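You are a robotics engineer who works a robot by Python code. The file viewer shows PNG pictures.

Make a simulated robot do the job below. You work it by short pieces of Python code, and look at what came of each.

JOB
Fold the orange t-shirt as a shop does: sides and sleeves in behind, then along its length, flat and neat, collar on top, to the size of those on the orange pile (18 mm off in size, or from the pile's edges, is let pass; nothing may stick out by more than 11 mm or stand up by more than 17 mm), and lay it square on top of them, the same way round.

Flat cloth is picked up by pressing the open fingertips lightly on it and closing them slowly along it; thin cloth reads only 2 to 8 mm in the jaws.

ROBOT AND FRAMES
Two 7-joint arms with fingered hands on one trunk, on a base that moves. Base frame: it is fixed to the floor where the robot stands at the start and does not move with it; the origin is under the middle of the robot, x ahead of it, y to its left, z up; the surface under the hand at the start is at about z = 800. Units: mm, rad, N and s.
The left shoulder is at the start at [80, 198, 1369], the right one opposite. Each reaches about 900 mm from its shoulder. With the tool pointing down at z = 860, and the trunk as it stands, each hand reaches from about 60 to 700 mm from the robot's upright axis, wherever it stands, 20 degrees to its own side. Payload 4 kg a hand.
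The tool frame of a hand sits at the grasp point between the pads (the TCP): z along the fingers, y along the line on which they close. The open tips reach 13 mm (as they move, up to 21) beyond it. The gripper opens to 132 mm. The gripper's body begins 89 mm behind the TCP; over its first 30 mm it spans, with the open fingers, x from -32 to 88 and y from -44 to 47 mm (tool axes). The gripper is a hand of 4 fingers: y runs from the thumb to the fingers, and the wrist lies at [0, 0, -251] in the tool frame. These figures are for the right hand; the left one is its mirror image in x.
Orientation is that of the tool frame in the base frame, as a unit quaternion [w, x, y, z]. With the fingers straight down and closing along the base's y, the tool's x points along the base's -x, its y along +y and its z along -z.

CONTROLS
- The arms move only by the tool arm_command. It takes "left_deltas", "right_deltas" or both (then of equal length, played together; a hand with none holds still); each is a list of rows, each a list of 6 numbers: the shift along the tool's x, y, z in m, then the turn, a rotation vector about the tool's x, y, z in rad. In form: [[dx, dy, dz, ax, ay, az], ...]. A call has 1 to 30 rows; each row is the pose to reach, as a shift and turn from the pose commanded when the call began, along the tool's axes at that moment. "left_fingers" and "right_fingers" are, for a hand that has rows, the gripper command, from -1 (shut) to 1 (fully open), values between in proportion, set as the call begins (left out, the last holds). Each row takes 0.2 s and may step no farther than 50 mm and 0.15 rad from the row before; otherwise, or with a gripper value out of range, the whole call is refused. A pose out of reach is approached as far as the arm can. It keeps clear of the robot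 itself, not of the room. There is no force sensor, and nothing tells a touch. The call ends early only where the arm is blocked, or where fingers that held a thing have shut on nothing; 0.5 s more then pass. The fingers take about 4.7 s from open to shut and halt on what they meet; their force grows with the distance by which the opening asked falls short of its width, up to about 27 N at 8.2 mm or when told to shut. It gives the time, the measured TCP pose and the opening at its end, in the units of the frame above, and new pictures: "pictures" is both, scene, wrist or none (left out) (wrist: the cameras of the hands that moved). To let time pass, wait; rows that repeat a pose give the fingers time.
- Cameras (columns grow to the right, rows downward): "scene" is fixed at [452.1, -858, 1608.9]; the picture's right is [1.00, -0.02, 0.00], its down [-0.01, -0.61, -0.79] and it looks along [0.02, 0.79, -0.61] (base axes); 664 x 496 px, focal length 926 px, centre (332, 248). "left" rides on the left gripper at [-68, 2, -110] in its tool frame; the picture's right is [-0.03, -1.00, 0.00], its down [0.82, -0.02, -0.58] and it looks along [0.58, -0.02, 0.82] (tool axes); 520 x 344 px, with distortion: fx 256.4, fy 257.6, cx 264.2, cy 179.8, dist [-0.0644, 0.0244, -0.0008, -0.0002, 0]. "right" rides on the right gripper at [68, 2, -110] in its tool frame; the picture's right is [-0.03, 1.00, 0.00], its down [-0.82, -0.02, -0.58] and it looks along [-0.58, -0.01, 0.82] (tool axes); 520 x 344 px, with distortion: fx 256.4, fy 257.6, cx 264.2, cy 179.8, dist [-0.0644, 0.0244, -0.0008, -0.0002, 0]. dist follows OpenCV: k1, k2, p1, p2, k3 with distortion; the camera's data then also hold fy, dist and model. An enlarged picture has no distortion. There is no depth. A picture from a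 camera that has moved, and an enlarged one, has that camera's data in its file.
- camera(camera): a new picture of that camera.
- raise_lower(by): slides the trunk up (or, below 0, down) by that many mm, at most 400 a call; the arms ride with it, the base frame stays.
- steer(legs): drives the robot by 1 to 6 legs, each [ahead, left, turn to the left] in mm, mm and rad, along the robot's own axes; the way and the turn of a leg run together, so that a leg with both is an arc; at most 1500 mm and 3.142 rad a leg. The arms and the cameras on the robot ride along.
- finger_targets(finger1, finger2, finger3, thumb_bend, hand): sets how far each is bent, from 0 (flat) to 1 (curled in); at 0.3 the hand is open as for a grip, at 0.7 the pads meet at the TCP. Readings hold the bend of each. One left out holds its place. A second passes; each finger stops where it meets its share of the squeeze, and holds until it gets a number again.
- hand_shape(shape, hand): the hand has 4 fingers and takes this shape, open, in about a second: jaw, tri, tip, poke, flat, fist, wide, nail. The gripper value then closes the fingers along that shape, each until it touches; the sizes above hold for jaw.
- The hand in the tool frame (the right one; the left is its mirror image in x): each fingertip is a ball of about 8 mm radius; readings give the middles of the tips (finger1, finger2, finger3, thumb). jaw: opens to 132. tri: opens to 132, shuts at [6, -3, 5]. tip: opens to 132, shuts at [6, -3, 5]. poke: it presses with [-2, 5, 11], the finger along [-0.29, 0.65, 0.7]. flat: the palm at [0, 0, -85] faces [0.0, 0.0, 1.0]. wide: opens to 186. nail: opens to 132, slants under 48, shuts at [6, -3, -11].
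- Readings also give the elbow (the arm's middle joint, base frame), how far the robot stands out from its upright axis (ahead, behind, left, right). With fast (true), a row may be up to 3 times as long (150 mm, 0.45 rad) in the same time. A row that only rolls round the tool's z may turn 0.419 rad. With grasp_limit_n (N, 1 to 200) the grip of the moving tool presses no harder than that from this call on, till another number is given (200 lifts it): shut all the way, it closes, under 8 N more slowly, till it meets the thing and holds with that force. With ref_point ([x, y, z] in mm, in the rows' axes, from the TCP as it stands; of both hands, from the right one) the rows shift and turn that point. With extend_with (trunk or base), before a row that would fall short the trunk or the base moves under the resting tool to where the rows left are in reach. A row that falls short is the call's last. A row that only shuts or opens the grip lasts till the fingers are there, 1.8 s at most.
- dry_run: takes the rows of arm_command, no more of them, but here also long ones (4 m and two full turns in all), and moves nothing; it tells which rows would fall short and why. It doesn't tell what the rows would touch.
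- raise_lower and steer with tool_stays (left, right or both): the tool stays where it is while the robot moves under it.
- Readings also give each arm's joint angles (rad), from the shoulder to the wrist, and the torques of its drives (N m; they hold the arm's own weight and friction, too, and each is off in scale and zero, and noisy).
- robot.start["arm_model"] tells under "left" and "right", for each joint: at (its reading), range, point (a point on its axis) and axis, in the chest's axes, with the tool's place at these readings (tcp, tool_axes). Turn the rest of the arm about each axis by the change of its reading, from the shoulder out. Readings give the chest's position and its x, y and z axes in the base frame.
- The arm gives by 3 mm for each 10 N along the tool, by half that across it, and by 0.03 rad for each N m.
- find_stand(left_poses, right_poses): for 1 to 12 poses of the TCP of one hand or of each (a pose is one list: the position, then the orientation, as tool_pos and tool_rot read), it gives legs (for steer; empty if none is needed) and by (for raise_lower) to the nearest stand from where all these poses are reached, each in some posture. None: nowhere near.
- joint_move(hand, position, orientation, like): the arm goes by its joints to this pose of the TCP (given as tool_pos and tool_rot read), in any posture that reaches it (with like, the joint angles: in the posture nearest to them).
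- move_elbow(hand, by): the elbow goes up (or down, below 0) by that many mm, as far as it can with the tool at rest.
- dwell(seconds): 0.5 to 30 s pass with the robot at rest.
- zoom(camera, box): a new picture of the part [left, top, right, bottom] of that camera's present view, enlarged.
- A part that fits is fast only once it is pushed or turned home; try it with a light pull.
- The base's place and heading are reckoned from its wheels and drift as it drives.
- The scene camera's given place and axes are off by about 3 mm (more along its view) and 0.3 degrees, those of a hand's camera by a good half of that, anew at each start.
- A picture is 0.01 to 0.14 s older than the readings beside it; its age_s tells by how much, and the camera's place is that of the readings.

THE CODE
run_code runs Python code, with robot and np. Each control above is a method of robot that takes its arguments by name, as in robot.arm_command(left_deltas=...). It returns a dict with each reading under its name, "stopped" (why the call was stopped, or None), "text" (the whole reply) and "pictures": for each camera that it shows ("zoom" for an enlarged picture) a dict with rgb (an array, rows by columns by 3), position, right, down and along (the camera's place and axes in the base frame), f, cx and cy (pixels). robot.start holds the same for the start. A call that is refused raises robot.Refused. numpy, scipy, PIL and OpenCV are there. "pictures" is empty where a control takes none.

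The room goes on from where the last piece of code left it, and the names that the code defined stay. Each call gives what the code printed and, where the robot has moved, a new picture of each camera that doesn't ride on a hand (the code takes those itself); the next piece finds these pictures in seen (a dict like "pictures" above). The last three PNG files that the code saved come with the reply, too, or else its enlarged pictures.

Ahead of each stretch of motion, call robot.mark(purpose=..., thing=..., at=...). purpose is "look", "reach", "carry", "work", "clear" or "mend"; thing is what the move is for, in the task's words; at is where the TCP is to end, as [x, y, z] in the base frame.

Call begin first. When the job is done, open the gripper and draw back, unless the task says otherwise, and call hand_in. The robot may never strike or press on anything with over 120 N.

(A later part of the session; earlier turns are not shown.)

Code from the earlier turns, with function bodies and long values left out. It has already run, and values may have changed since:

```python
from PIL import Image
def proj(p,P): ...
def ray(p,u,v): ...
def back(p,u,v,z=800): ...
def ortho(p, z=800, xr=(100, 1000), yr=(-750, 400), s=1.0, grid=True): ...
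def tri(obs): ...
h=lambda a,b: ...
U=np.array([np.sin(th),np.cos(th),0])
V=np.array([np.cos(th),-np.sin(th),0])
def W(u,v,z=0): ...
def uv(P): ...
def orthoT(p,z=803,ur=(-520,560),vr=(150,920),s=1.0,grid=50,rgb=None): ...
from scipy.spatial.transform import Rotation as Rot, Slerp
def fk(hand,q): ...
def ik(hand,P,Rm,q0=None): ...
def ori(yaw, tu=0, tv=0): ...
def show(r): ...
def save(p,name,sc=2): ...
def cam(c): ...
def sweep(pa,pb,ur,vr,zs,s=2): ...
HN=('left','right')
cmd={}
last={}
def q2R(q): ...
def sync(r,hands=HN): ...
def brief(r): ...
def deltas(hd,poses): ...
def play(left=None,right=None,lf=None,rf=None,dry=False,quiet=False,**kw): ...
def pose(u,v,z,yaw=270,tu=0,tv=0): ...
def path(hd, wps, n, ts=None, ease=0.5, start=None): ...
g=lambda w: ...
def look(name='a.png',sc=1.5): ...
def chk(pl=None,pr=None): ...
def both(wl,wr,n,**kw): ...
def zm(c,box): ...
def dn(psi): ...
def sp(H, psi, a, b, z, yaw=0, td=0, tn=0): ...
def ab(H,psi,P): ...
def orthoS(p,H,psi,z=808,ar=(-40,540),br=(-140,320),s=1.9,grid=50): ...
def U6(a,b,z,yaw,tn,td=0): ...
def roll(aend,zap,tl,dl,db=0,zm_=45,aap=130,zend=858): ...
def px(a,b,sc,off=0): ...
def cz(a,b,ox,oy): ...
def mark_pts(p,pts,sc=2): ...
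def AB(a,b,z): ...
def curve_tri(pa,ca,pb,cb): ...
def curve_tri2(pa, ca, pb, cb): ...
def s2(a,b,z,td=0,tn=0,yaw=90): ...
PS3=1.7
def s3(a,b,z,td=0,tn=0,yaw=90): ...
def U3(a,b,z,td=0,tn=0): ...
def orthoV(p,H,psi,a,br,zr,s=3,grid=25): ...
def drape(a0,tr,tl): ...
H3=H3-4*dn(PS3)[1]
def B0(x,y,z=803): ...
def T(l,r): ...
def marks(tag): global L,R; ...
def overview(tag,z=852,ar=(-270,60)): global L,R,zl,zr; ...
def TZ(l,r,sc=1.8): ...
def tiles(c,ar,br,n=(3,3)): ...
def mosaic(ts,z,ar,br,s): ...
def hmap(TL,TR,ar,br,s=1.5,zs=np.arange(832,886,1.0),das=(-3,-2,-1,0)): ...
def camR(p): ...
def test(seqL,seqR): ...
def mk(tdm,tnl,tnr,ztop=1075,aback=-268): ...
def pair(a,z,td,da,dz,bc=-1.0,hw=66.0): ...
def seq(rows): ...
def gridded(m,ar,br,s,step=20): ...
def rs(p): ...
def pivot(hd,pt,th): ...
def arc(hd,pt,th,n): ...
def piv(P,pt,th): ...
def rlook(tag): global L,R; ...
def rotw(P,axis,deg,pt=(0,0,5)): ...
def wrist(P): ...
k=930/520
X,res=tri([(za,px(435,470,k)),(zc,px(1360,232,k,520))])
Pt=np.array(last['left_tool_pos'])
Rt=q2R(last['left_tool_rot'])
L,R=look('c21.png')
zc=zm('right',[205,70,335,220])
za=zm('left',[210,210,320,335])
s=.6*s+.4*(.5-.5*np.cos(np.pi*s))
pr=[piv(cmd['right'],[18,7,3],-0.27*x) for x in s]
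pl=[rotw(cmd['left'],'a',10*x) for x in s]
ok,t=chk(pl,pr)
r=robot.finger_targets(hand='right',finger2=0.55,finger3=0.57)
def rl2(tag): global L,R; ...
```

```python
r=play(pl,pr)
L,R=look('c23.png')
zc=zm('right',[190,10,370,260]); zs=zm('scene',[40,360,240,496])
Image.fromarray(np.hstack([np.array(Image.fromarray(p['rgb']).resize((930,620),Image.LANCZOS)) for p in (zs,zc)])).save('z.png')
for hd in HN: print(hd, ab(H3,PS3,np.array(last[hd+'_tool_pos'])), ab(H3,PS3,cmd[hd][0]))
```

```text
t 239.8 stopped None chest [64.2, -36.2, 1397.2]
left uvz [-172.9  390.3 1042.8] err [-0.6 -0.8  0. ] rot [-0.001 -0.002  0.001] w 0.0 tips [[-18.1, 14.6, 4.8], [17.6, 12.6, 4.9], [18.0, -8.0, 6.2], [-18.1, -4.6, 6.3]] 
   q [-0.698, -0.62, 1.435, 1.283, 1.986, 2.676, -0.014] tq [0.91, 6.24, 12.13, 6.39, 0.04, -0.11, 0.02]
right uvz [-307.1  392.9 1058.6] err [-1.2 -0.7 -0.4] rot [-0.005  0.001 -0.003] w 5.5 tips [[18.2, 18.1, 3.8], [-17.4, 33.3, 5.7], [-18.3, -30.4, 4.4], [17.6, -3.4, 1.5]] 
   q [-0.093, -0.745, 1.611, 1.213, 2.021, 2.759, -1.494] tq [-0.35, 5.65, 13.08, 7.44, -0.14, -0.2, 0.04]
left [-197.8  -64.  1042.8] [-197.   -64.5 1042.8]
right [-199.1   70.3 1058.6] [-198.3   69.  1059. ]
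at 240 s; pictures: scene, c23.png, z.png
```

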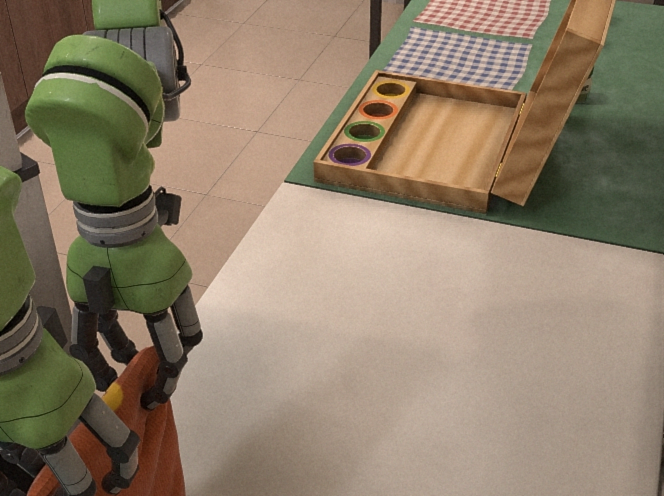

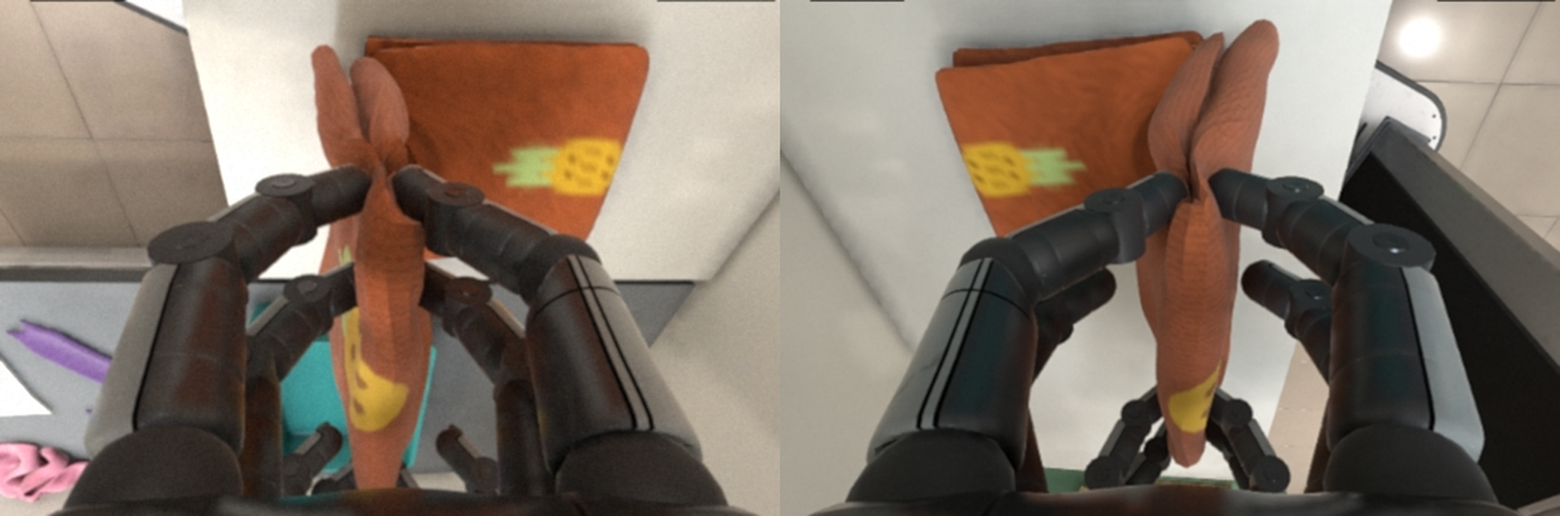

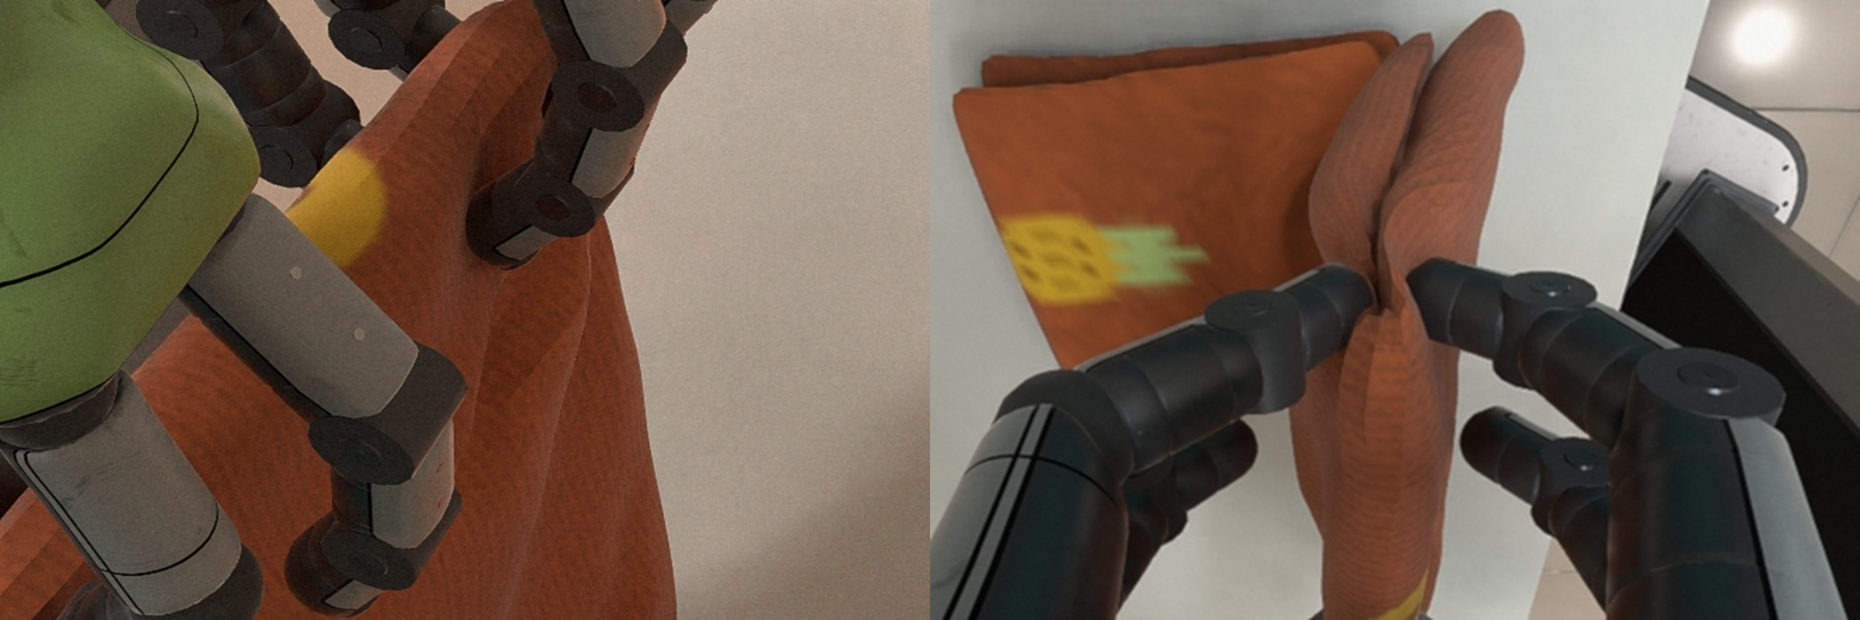

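```python
r=robot.finger_targets(hand='right',finger2=0.76,finger3=0.76); last.update(r)
ft=r['right_fingertips']; print(r['right_bend'],ft,'inner',ft[1][1]-ft[2][1]-16,'outer',ft[0][1]-ft[3][1]-16)
L,R=look('c24.png')
zl=zm('left',[130,0,400,180]); zr=zm('right',[130,0,400,180])
za=zm('left',[200,220,320,330]); zb=zm('right',[205,215,325,325])
Image.fromarray(np.vstack([np.hstack([zl['rgb'],zr['rgb']]),np.hstack([za['rgb'],zb['rgb']])])).resize((1872,1249),Image.LANCZOS).save('z.png')
```

```text
[0.65, 0.66, 0.69, 0.72] [[18.2, 18.1, 3.8], [-18.7, 15.4, 3.1], [-17.7, -11.7, 1.6], [17.6, -3.4, 1.5]] inner 11.100000000000001 outer 5.5
at 242 s; pictures: scene, c24.png, z.png
```

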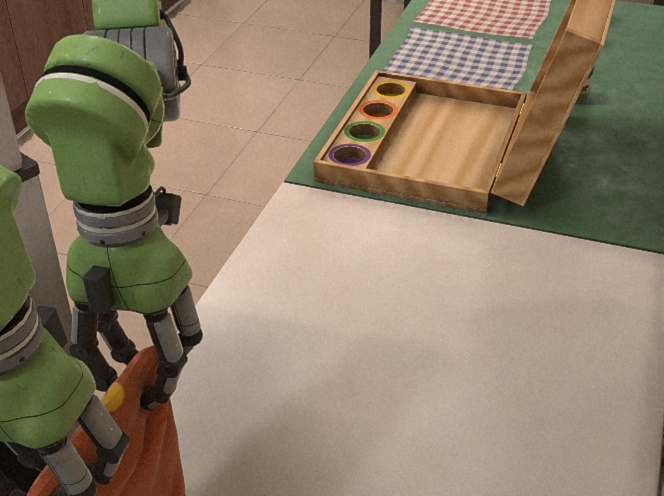

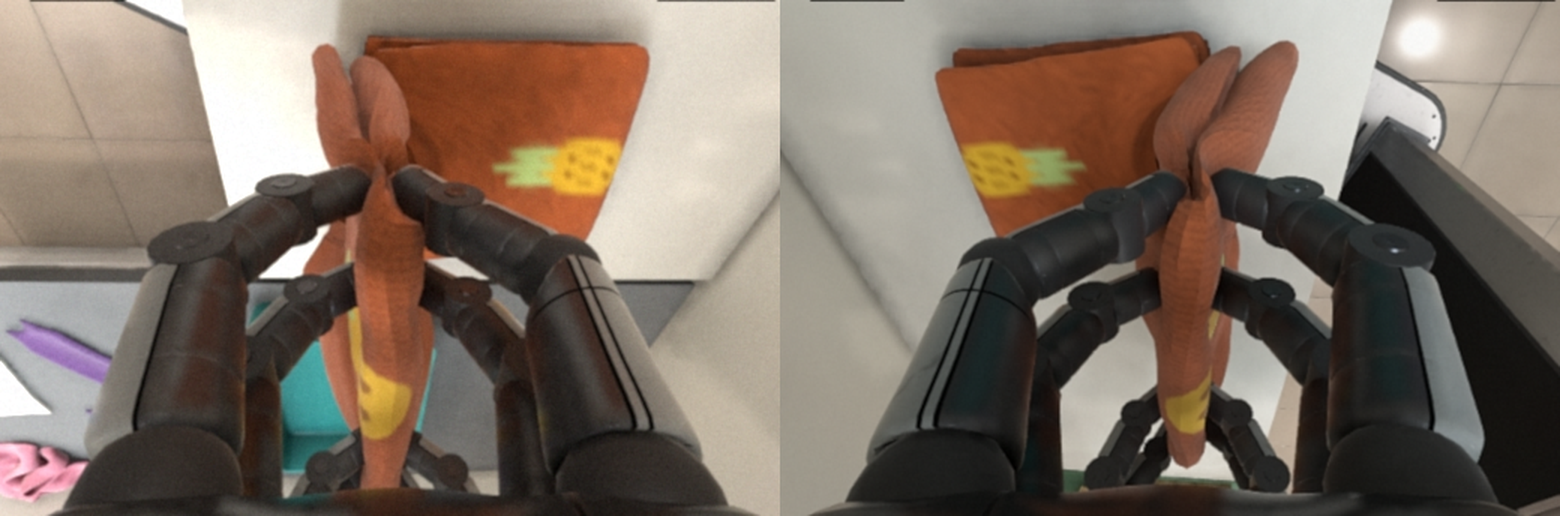

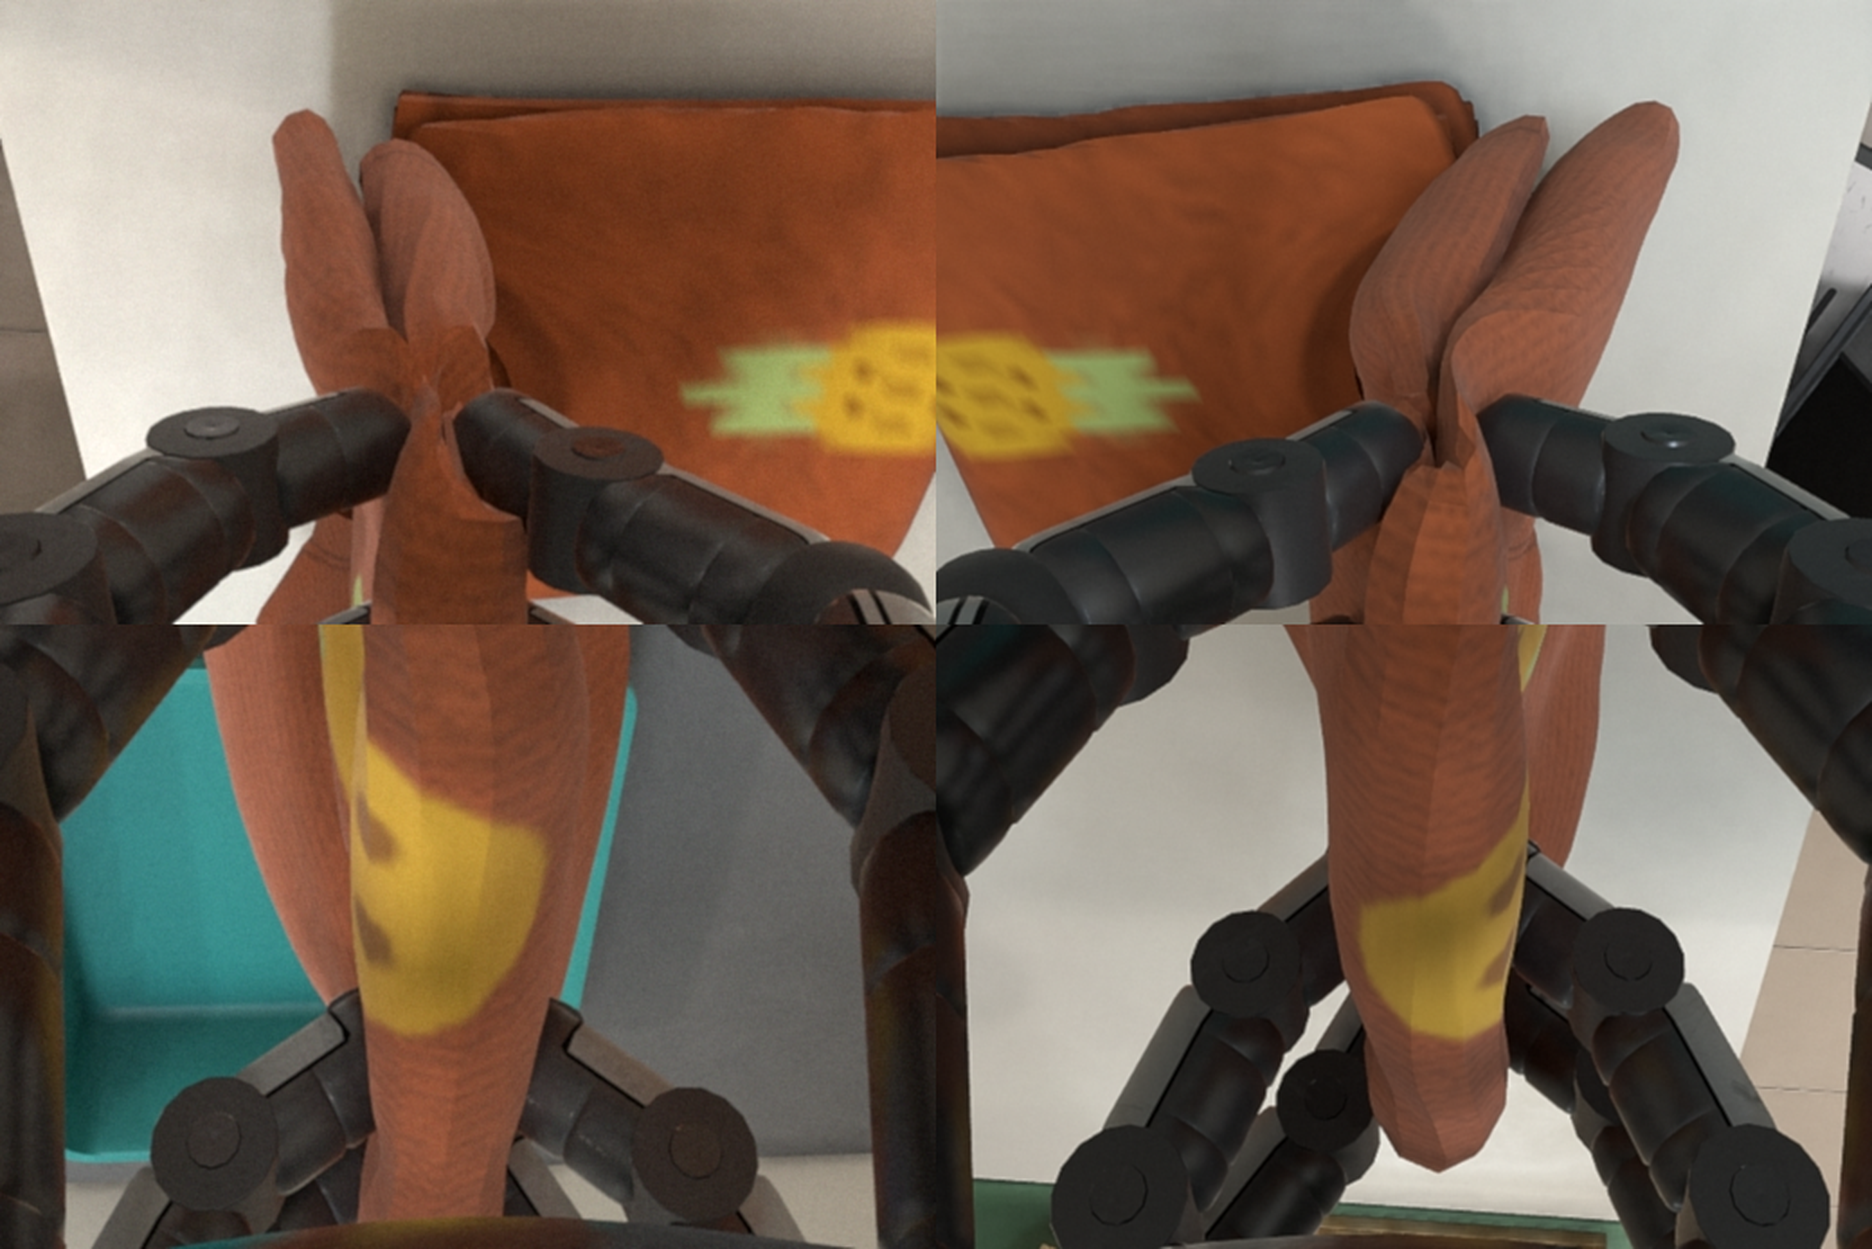

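```python
def T2(l,r):
    X,res=tri([(za,px(l[0],l[1]-625,1.8)),(zb,px(r[0],r[1]-625,1.8,520))]); return ab(H3,PS3,X),res
print('dots',T2((376,835),(1497,972)),T2((373,938),(1503,895)))
print('pine tip',T2((548,860),(1360,915)))
print('left apex corner', ab(H3,PS3,tri([(zl,px(490,520,1.8)),(zb,px(1440,1170-625,1.8,520))])[0]))
for hd in HN:
    Pt=np.array(last[hd+'_tool_pos']); Rt=q2R(last[hd+'_tool_rot']); print(hd,[ab(H3,PS3,Pt+Rt@np.array(t)) for t in last[hd+'_fingertips']])
for z in (830,850): print(z,'L shoulder',ab(H3,PS3,back(zl,*px(305,110,1.8),z)),'L hem',ab(H3,PS3,back(zl,*px(398,140,1.8),z)),'| R shoulder',ab(H3,PS3,back(zr,*px(1648,101,1.8,520),z)),'R hem',ab(H3,PS3,back(zr,*px(1532,116,1.8,520),z)))
print('pile leaf tip',TZ((682,392),(1197,388)))
```

```text
dots (array([-208.4,  -19.6, 1065.5]), array([0.8, 0.8])) (array([-209. ,   -1.8, 1066.2]), array([1., 1.]))
pine tip (array([-191.1,  -10.9, 1063.6]), array([0.7, 0.7]))
left apex corner [-197.8  -85.6 1060.8]
left [array([-211.7,  -81.5, 1035.7]), array([-209.8,  -45.9, 1038.3]), array([-189.1,  -45.5, 1038.3]), array([-192.4,  -81.5, 1035.4])]
right [array([-216.7,   88.3, 1052.4]), array([-214. ,   51.5, 1055.3]), array([-187.1,   52.7, 1058.5]), array([-195.4,   87.9, 1056.2])]
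830 L shoulder [-236.9  -91.6  830. ] L hem [-207.6  -83.6  830. ] | R shoulder [-266.   102.5  830. ] R hem [-228.1   99.1  830. ]
850 L shoulder [-234.9  -94.7  850. ] L hem [-207.5  -87.2  850. ] | R shoulder [-262.5  105.1  850. ] R hem [-226.8  101.9  850. ]
pile leaf tip (array([-96.1,   3.5, 830. ]), array([0.5, 0.5]))
at 242 s; pictures: none, as the robot has not moved
```

```python
wl=[s3(-155,-64.5,1020,-2,-4),s3(-105,-65.5,978,0,-4),s3(-64,-66.5,925,3,-4)]
wr=[s3(-153,69,1036,-2,3),s3(-98.5,68,992,0,3),s3(-53,67,936,3,3)]
robot.mark(purpose='carry',thing='orange t-shirt (square on the pile)',at=wl[-1][0].round().tolist())
r=both(wl,wr,11,ts=[3.2,7,11],ease=0.6)
if r:
    L,R=look('c25.png')
    zl=zm('left',[0,0,300,200]); zr=zm('right',[220,0,520,200])
    Image.fromarray(np.hstack([zl['rgb'],zr['rgb']])).resize((1872,625),Image.LANCZOS).save('z.png')
    ims=[np.rot90(orthoS(p,H3,PS3,846,(-290,40),(-140,140),2.4,20),-1) for p in (L,R)]
    Image.fromarray(np.hstack(ims)).save('o.png')
```

```text
t 244.4 stopped None chest [66.3, -37.6, 1392.2]
left uvz [-167.1  523.8  924.6] err [-0.7 -0.2 -0.4] rot [ 0.004 -0.001 -0.001] w 0.0 tips [[-18.3, 16.4, 4.4], [17.6, 12.6, 4.9], [18.0, -8.0, 6.2], [-18.2, -4.7, 6.1]] 
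   q [-0.347, -0.162, 0.981, 0.995, 2.417, 2.262, -0.021] tq [0.07, 10.16, 12.93, 6.71, 0.04, 0.14, -0.01]
right uvz [-300.1  539.2  935.2] err [-0.5  0.4 -0.8] rot [-0.001 -0.001 -0.003] w 5.7 tips [[18.2, 18.1, 3.8], [-18.7, 15.4, 3.1], [-18.4, -8.5, 1.5], [17.6, -3.4, 1.5]] 
   q [-0.218, 0.106, 0.941, 0.689, 2.374, 2.251, -1.009] tq [-0.08, 14.09, 13.96, 7.58, -0.04, -0.17, 0.05]
at 245 s; pictures: scene, c25.png, z.png, o.png
```

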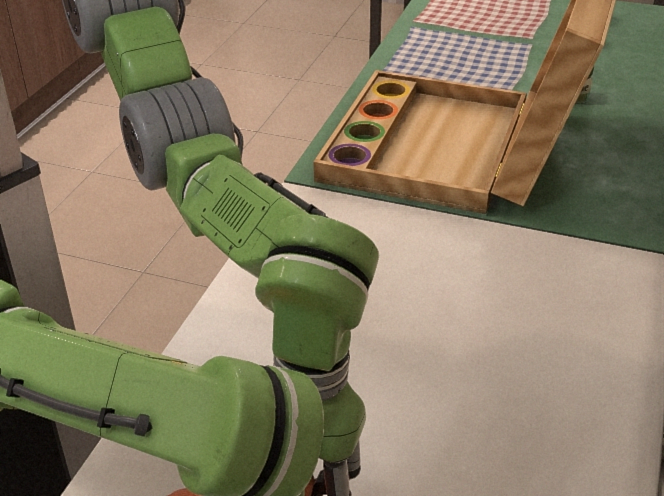

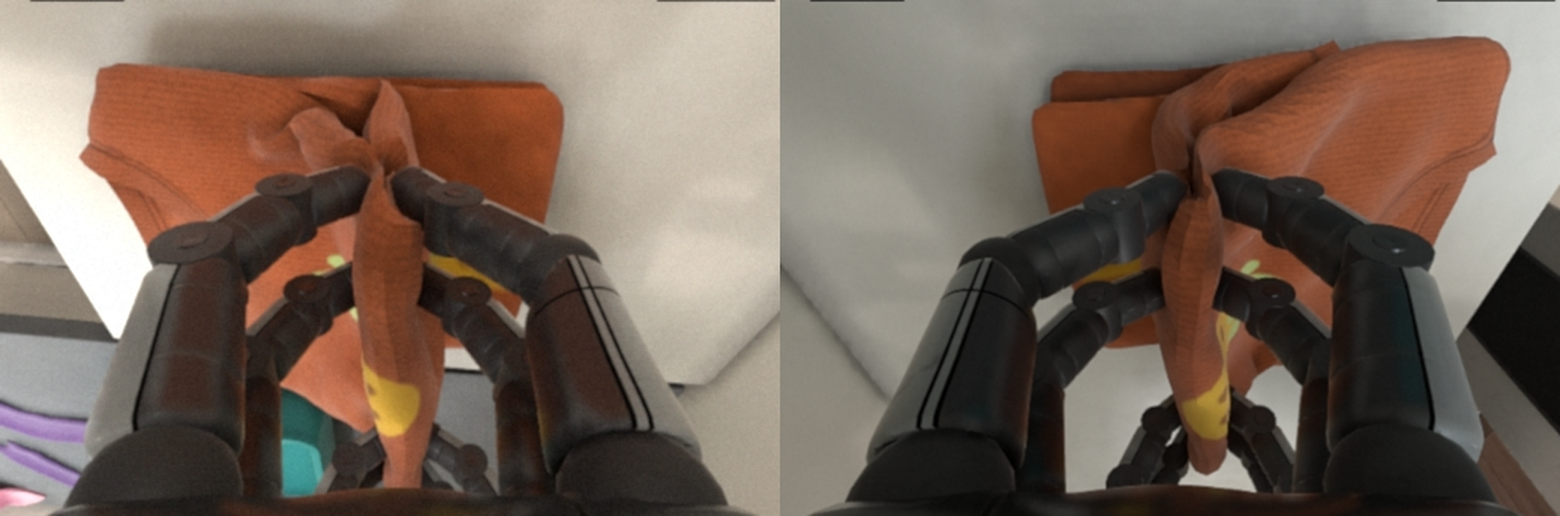

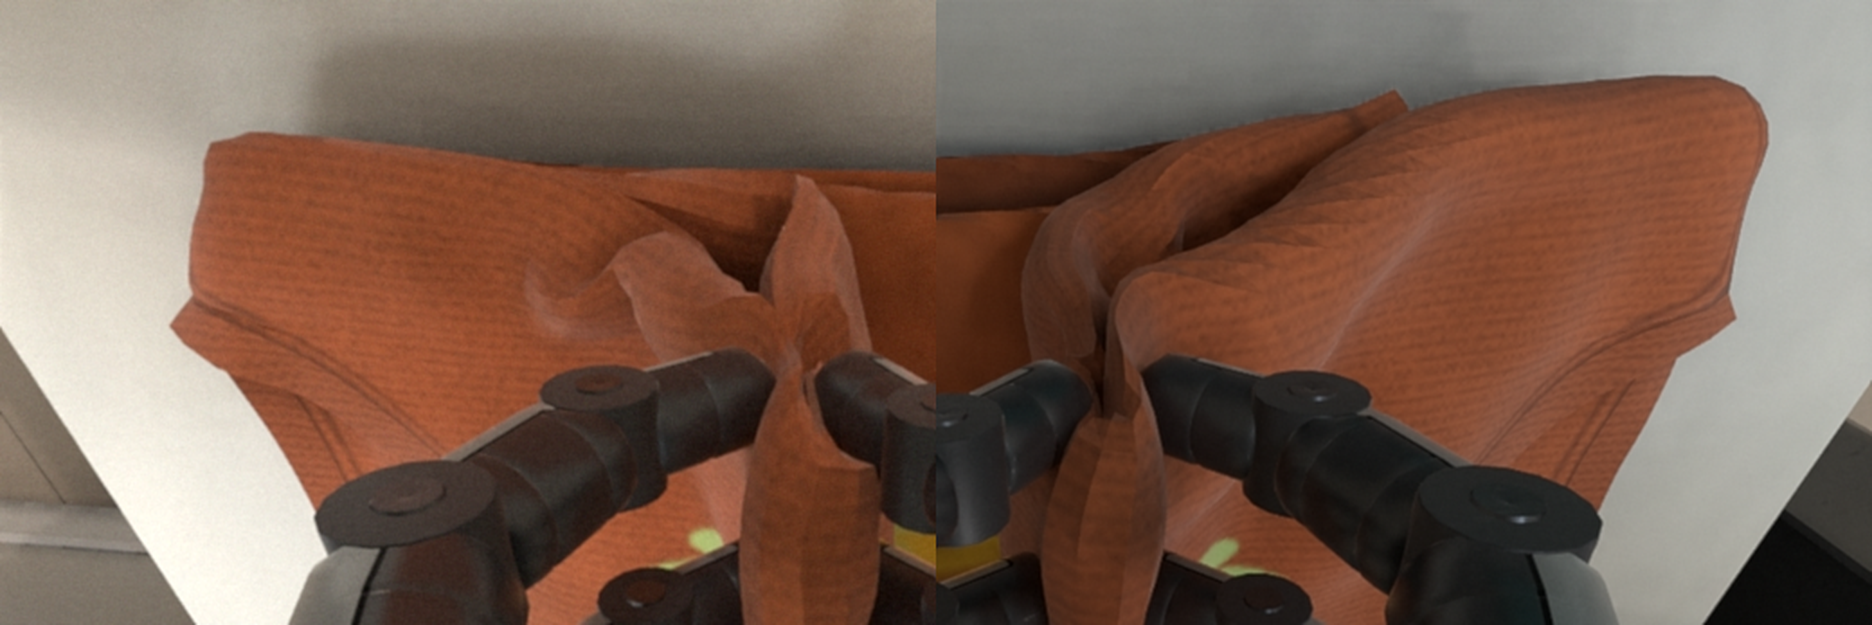

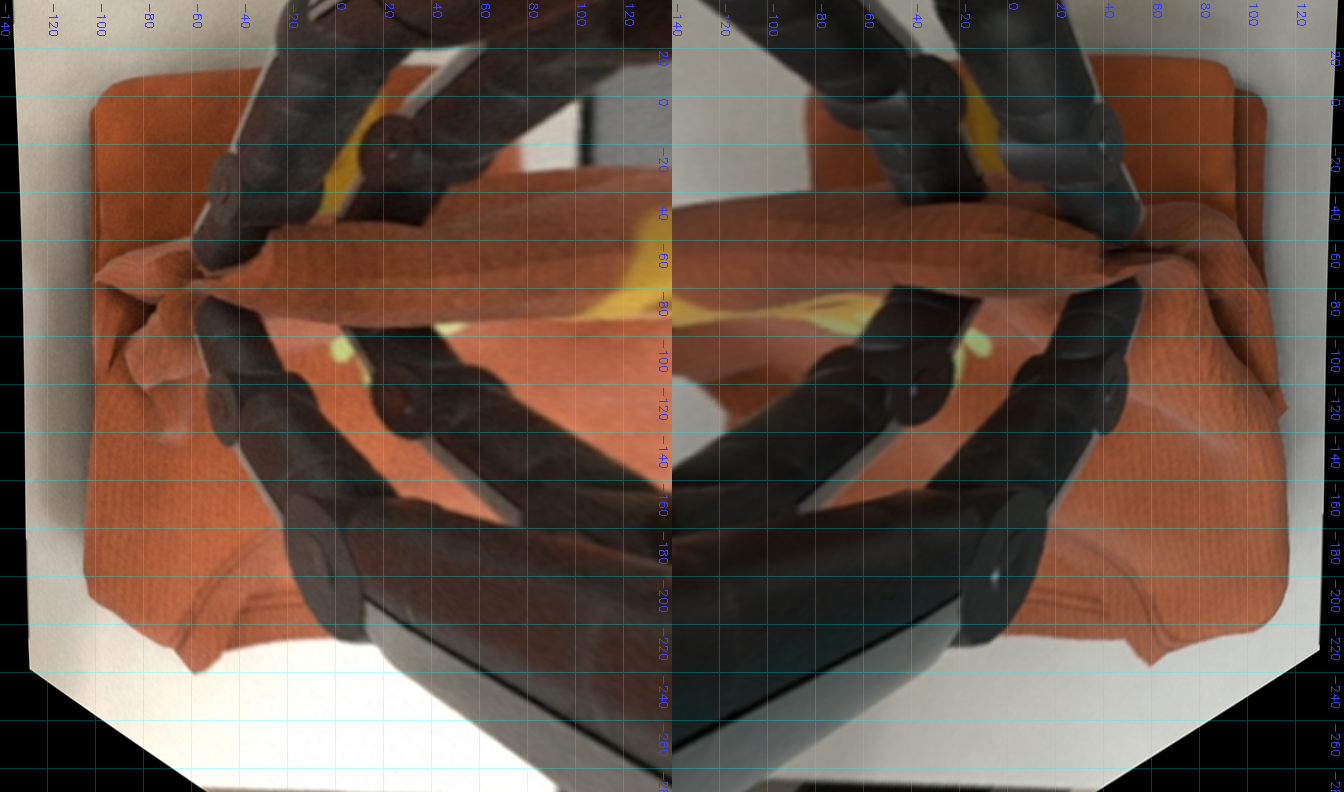

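```python
zc=zm('right',[225,70,325,150]); zd=zm('right',[235,15,385,115]); ze=zm('left',[215,215,325,330]); zf=zm('left',[150,40,300,140])
def rs(p): return np.array(Image.fromarray(p['rgb']).resize((880,587),Image.LANCZOS))
Image.fromarray(np.vstack([np.hstack([rs(zc),rs(zd)]),np.hstack([rs(ze),rs(zf)])])).save('z.png')
save(zm('scene',[130,430,400,496]),'zs.png',2)
print(last['right_fingertips'])
```

```text
[[18.2, 18.1, 3.8], [-18.7, 15.4, 3.1], [-18.4, -8.5, 1.5], [17.6, -3.4, 1.5]]
at 245 s; pictures: z.png, zs.png
```

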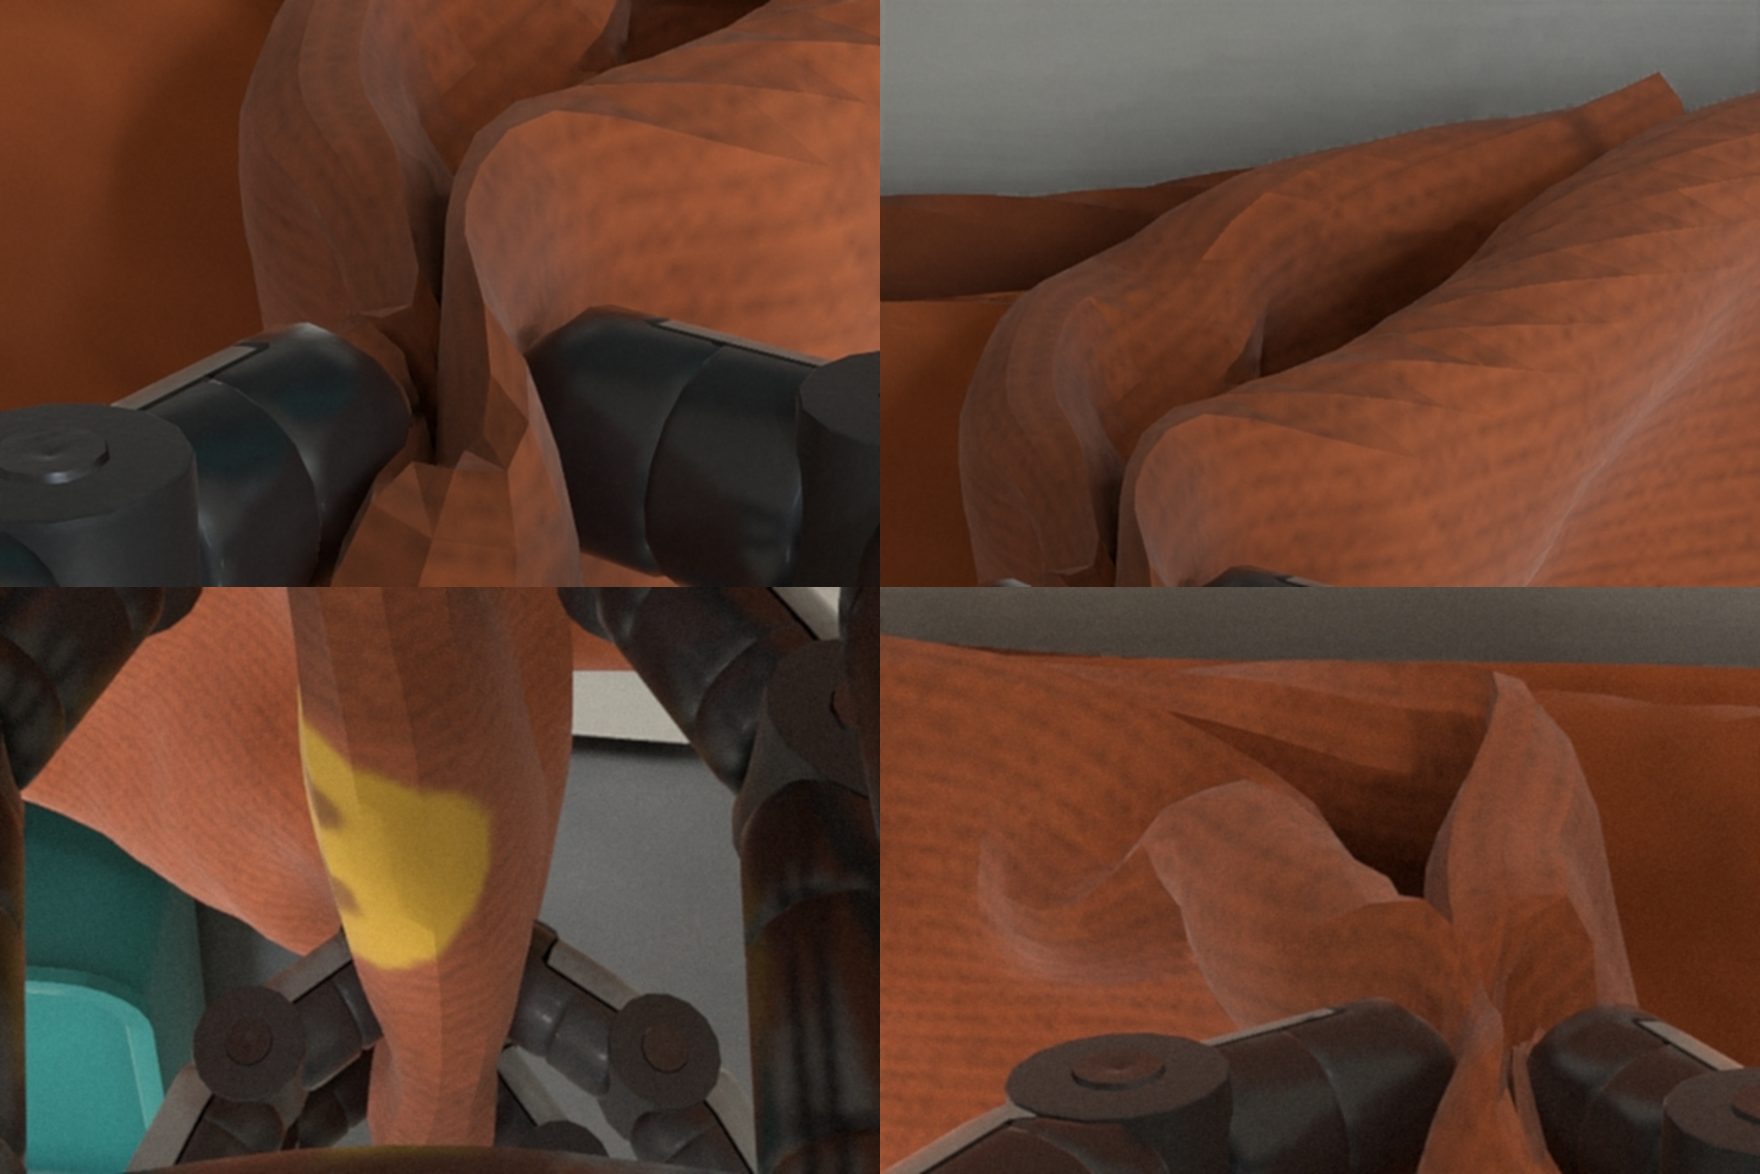

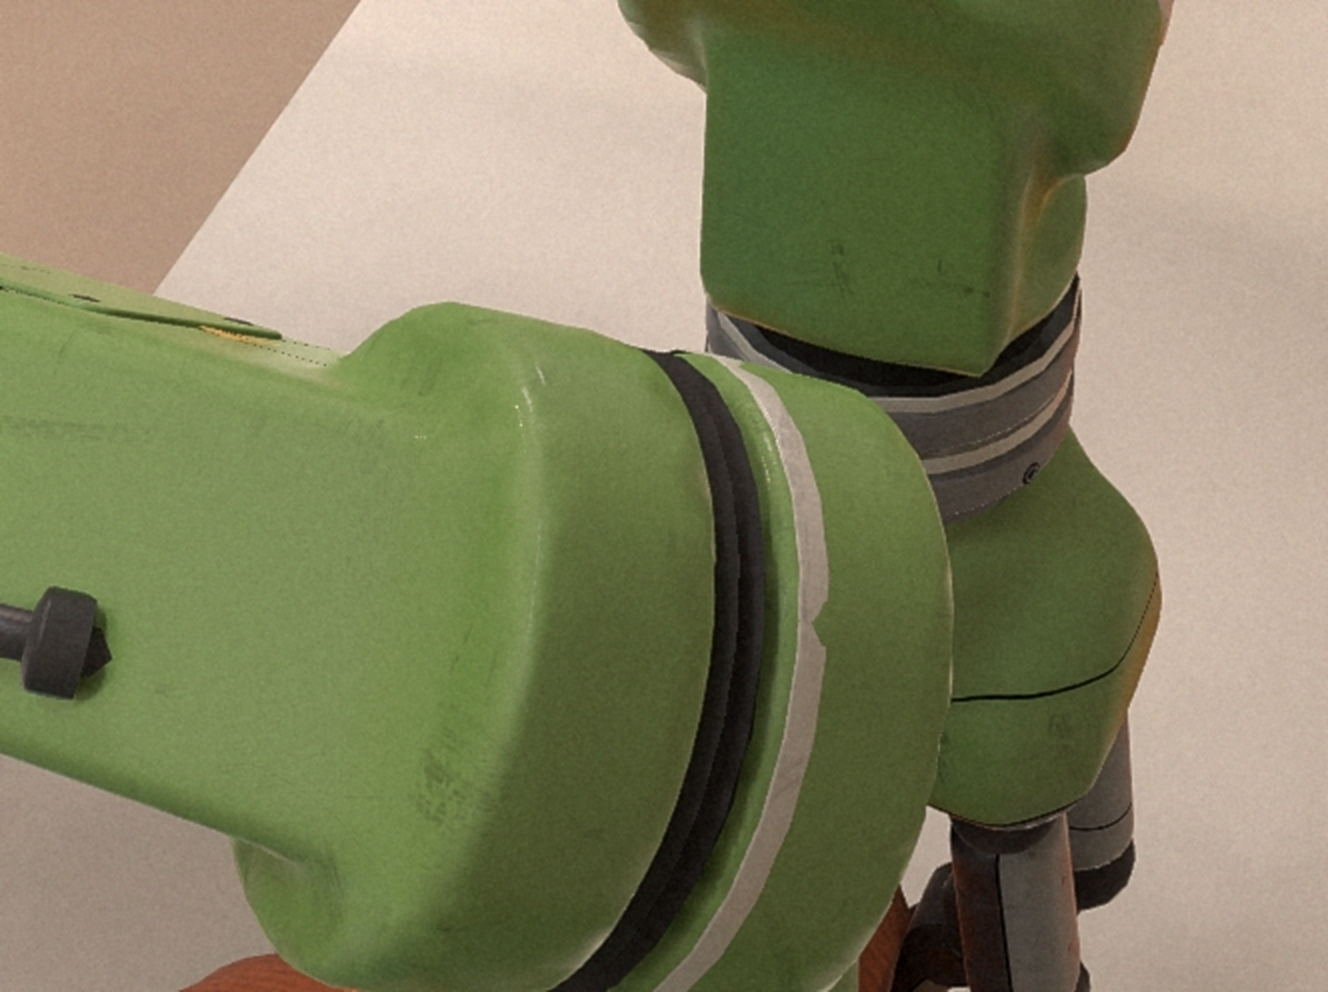

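```python
print({k:last[k] for k in last if not k.startswith(('left','right')) and k not in ('text','pictures')})
print('U',U.round(3),'V',V.round(3),'heading of V',np.arctan2(V[1],V[0]))
H4=np.array([45.,755.]); PS4=0.0
def s4(a,b,z,td=0,tn=0,yaw=90): return sp(H4,PS4,a,b,z,yaw,td,tn)
def pl7(P): 
    q=Rot.from_matrix(P[1]).as_quat(); return P[0].round(1).tolist()+[float(q[3]),float(q[0]),float(q[1]),float(q[2])]
poses=[(-30,1030,-10),(-240,820,-5),(-40,818,-8),(-260,1000,0),(-470,818,0),(-20,815,-10)]
fs=robot.find_stand(left_poses=[pl7(s4(a,-66,z,td,-4)) for a,z,td in poses],right_poses=[pl7(s4(a,66,z,td,3)) for a,z,td in poses])
print(fs['text'][:700])
```

```text
{'stopped': None, 'clock': 244.4, 'trunk travel left (down, up)': [-804.0, 36.0], 'robot x, y, heading': [62.4, -32.2, -0.745], 'stands out': [620.0, 280.0, 280.0, 280.0], 'chest position': [66.3, -37.6, 1392.2], 'chest axes': [[0.7341, -0.6791, -0.0029], [0.6791, 0.7341, 0.0], [0.0021, -0.002, 1.0]], 'stopped in row 15 (left hand)': "the arm was blocked (arm near the robot's body); the commanded pose is now the measured one"}
U [0.342 0.94  0.   ] V [ 0.94  -0.342  0.   ] heading of V -0.3490658503988659
legs: [[150.0, 75.0, 0.0], [0.0, 0.0, 0.524]]
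by: 0.0
at 245 s; pictures: scene
```

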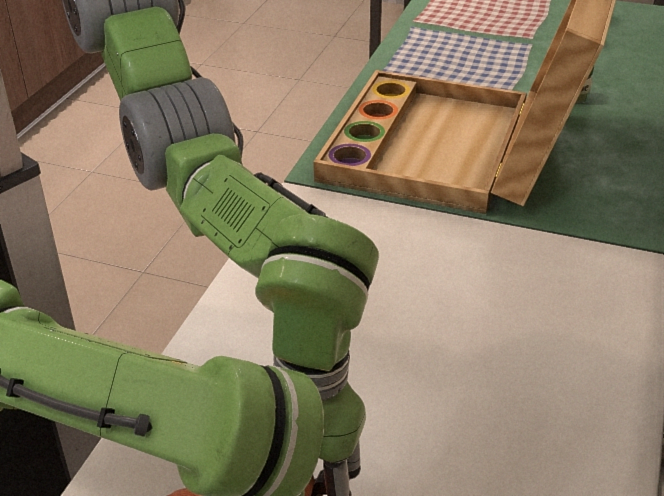

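```python
from scipy.optimize import least_squares
AM={hd:{k:np.array(v,float) for k,v in robot.start['arm_model'][hd].items()} for hd in HN}
def fk(hd,q):
    m=AM[hd]; Rm=np.eye(3); t=np.zeros(3); pts=[]
    for i in range(7):
        Ri=Rot.from_rotvec(m['axis'][i]*(q[i]-m['at'][i])).as_matrix(); pts.append(Rm@m['point'][i]+t)
        t=t+Rm@(m['point'][i]-Ri@m['point'][i]); Rm=Rm@Ri
    return Rm@m['tcp']+t, Rm@m['tool_axes'].T, pts
Cx=np.array(last['chest axes']).T; Cp=np.array(last['chest position'])
for hd in HN:
    p_,R_,pts=fk(hd,last[hd+'_joint angles']); print(hd,(Cx@p_+Cp-np.array(last[hd+'_tool_pos'])).round(1),np.abs(Cx@R_-q2R(last[hd+'_tool_rot'])).max().round(3),[x.round().tolist() for x in (pts[1],pts[3],pts[5])])
def ik(hd,P,stand,q0=None):
    u,v,head,cz=stand; h=-0.349+head; Cx=Rot.from_rotvec([0,0,h]).as_matrix(); Cp=W(u,v,cz)+Cx@np.array([6.,0,0])
    pt=Cx.T@(P[0]-Cp); Rt=Cx.T@P[1]; rg=AM[hd]['range']; q0=np.clip(np.array(q0 if q0 is not None else last[hd+'_joint angles']),rg[:,0]+.03,rg[:,1]-.03)
    def res(q):
        p_,R_,_=fk(hd,q); return np.r_[(p_-pt),200*Rot.from_matrix(R_@Rt.T).as_rotvec(),0.3*(q-q0)]
    s=least_squares(res,q0,bounds=(rg[:,0]+.02,rg[:,1]-.02),max_nfev=60)
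    return np.linalg.norm(res(s.x)[:6]).round(1),s.x.round(2),fk(hd,s.x)[2][3].round()
poses=[(-30,1030,-15),(-240,820,-5),(-110,815,-10),(-30,815,-15),(-260,1000,0),(-470,815,0)]
for cz in (1390,1280,1200):
    print(cz)
    for a,z,td in poses:
        e,q,el=ik('right',s4(a,66,z,td,3),(45,80,0,cz)); print('  ',a,z,td,'err',e,q,'elbow',el)
```

```text
left [-0.4  0.1  0.7] 0.001 [[79.0, 198.0, 0.0], [192.0, 157.0, -254.0], [479.0, 53.0, -215.0]]
right [-0.6  0.8 -0. ] 0.002 [[79.0, -197.0, 0.0], [256.0, -158.0, -220.0], [556.0, -92.0, -205.0]]
1390
   -30 1030 -15 err 0.0 [-0.23  0.27  0.87  0.82  2.42  2.09 -0.48] elbow [ 286. -148. -199.]
   -240 820 -5 err 0.0 [-0.35 -0.37  0.8   1.17  2.59  1.82 -0.23] elbow [ 119. -183. -294.]
   -110 815 -10 err 0.0 [-0.27  0.08  0.62  0.8   2.68  1.58 -0.2 ] elbow [ 224. -158. -272.]
   -30 815 -15 err 0.0 [-0.24  0.42  0.39  0.59  2.76  1.33 -0.14] elbow [ 288. -147. -243.]
   -260 1000 0 err 0.0 [-0.34 -0.55  1.35  1.2   2.11  2.62 -0.72] elbow [ 134. -178. -234.]
   -470 815 0 err 0.0 [-0.78 -0.91  0.69  1.75  2.62  1.8   0.22] elbow [ -17. -292. -275.]
1280
   -30 1030 -15 err 0.0 [-0.23  0.38  1.06  0.71  2.22  2.4  -0.68] elbow [ 306. -143. -143.]
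   -240 820 -5 err 0.0 [-0.35 -0.44  1.    1.34  2.35  2.26 -0.46] elbow [ 125. -181. -275.]
   -110 815 -10 err 0.0 [-0.27 -0.01  0.86  0.96  2.49  1.98 -0.39] elbow [ 221. -159. -253.]
   -30 815 -15 err 0.0 [-0.23  0.27  0.68  0.77  2.6   1.74 -0.3 ] elbow [ 275. -151. -231.]
   -260 1000 0 err 29.3 [-0.34 -0.66  1.64  1.21  1.93  2.84 -0.9 ] elbow [ 133. -178. -196.]
   -470 815 0 err 0.0 [-0.78 -0.95  0.75  2.06  2.33  2.32 -0.06] elbow [ -16. -292. -269.]
1200
   -30 1030 -15 err 0.0 [-0.23  0.52  1.19  0.51  2.09  2.57 -0.81] elbow [ 318. -140.  -86.]
   -240 820 -5 err 0.0 [-0.35 -0.51  1.28  1.28  2.13  2.56 -0.68] elbow [ 138. -176. -241.]
   -110 815 -10 err 0.0 [-0.26 -0.02  1.02  0.98  2.33  2.26 -0.55] elbow [ 232. -156. -227.]
   -30 815 -15 err 0.0 [-0.23  0.26  0.83  0.82  2.47  2.01 -0.43] elbow [ 282. -149. -208.]
   -260 1000 0 err 73.9 [-0.34 -0.7   1.64  1.44  1.94  2.84 -0.89] elbow [ 125. -182. -199.]
   -470 815 0 err 0.0 [-0.78 -1.09  1.06  2.09  2.    2.74 -0.38] elbow [  -4. -280. -246.]
at 245 s; pictures: none, as the robot has not moved
```

```python
wl=[s3(-100,-66,985,-2,-4),s3(-135,-65,1045,-7,-4),s3(-150,-64.5,1090,-12,-4)]
wr=[s3(-94,68,999,-2,3),s3(-133,69,1060,-7,3),s3(-150,69,1106,-12,3)]
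robot.mark(purpose='mend',thing='orange t-shirt (back to the table to remake the spread folds)',at=s4(-30,-66,1050,-15,-4)[0].round().tolist())
r=both(wl,wr,9,ts=[3.2,6.3,9],ease=0.5)
if r:
    L,R=look('c26.png'); L44,R44=L,R
    r=robot.steer(legs=[[-20.5,51.3,0.396]]); last.update(r); sync(r); print(r['stopped'],r['robot x, y, heading'],uv(np.r_[r['robot x, y, heading'][:2],0]).round(1))
    for hd in HN: print(hd,uv(cmd[hd][0]).round(1))
    L,R=look('c27.png')
```

```text
t 247.0 stopped None chest [64.2, -36.3, 1395.1]
left uvz [-171.9  437.1 1090. ] err [-0.9 -0.9  0. ] rot [ 0.     0.    -0.001] w 0.0 tips [[-17.9, 14.7, 4.9], [17.6, 12.6, 4.9], [18.0, -8.0, 6.2], [-18.6, -4.6, 5.7]] 
   q [-0.672, -0.585, 1.553, 1.215, 1.808, 2.714, -0.152] tq [0.31, 7.67, 12.82, 6.05, -0.28, -0.26, -0.01]
right uvz [-304.9  440.6 1105.6] err [-0.5 -1.3 -0.4] rot [-0.002  0.005  0.003] w 5.7 tips [[18.2, 18.1, 3.8], [-18.7, 15.4, 3.1], [-18.4, -8.5, 1.5], [17.6, -3.4, 1.5]] 
   q [-0.106, -0.579, 1.578, 1.23, 2.054, 2.782, -1.473] tq [-0.37, 7.77, 13.0, 6.51, 0.01, -0.11, -0.03]
None [70.9, 22.1, -0.356] [45.  59.1  0. ]
left [  34.3  460.5 1090. ]
right [ -87.5  514.1 1105.6]
at 250 s; pictures: scene, c26.png, c27.png
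```

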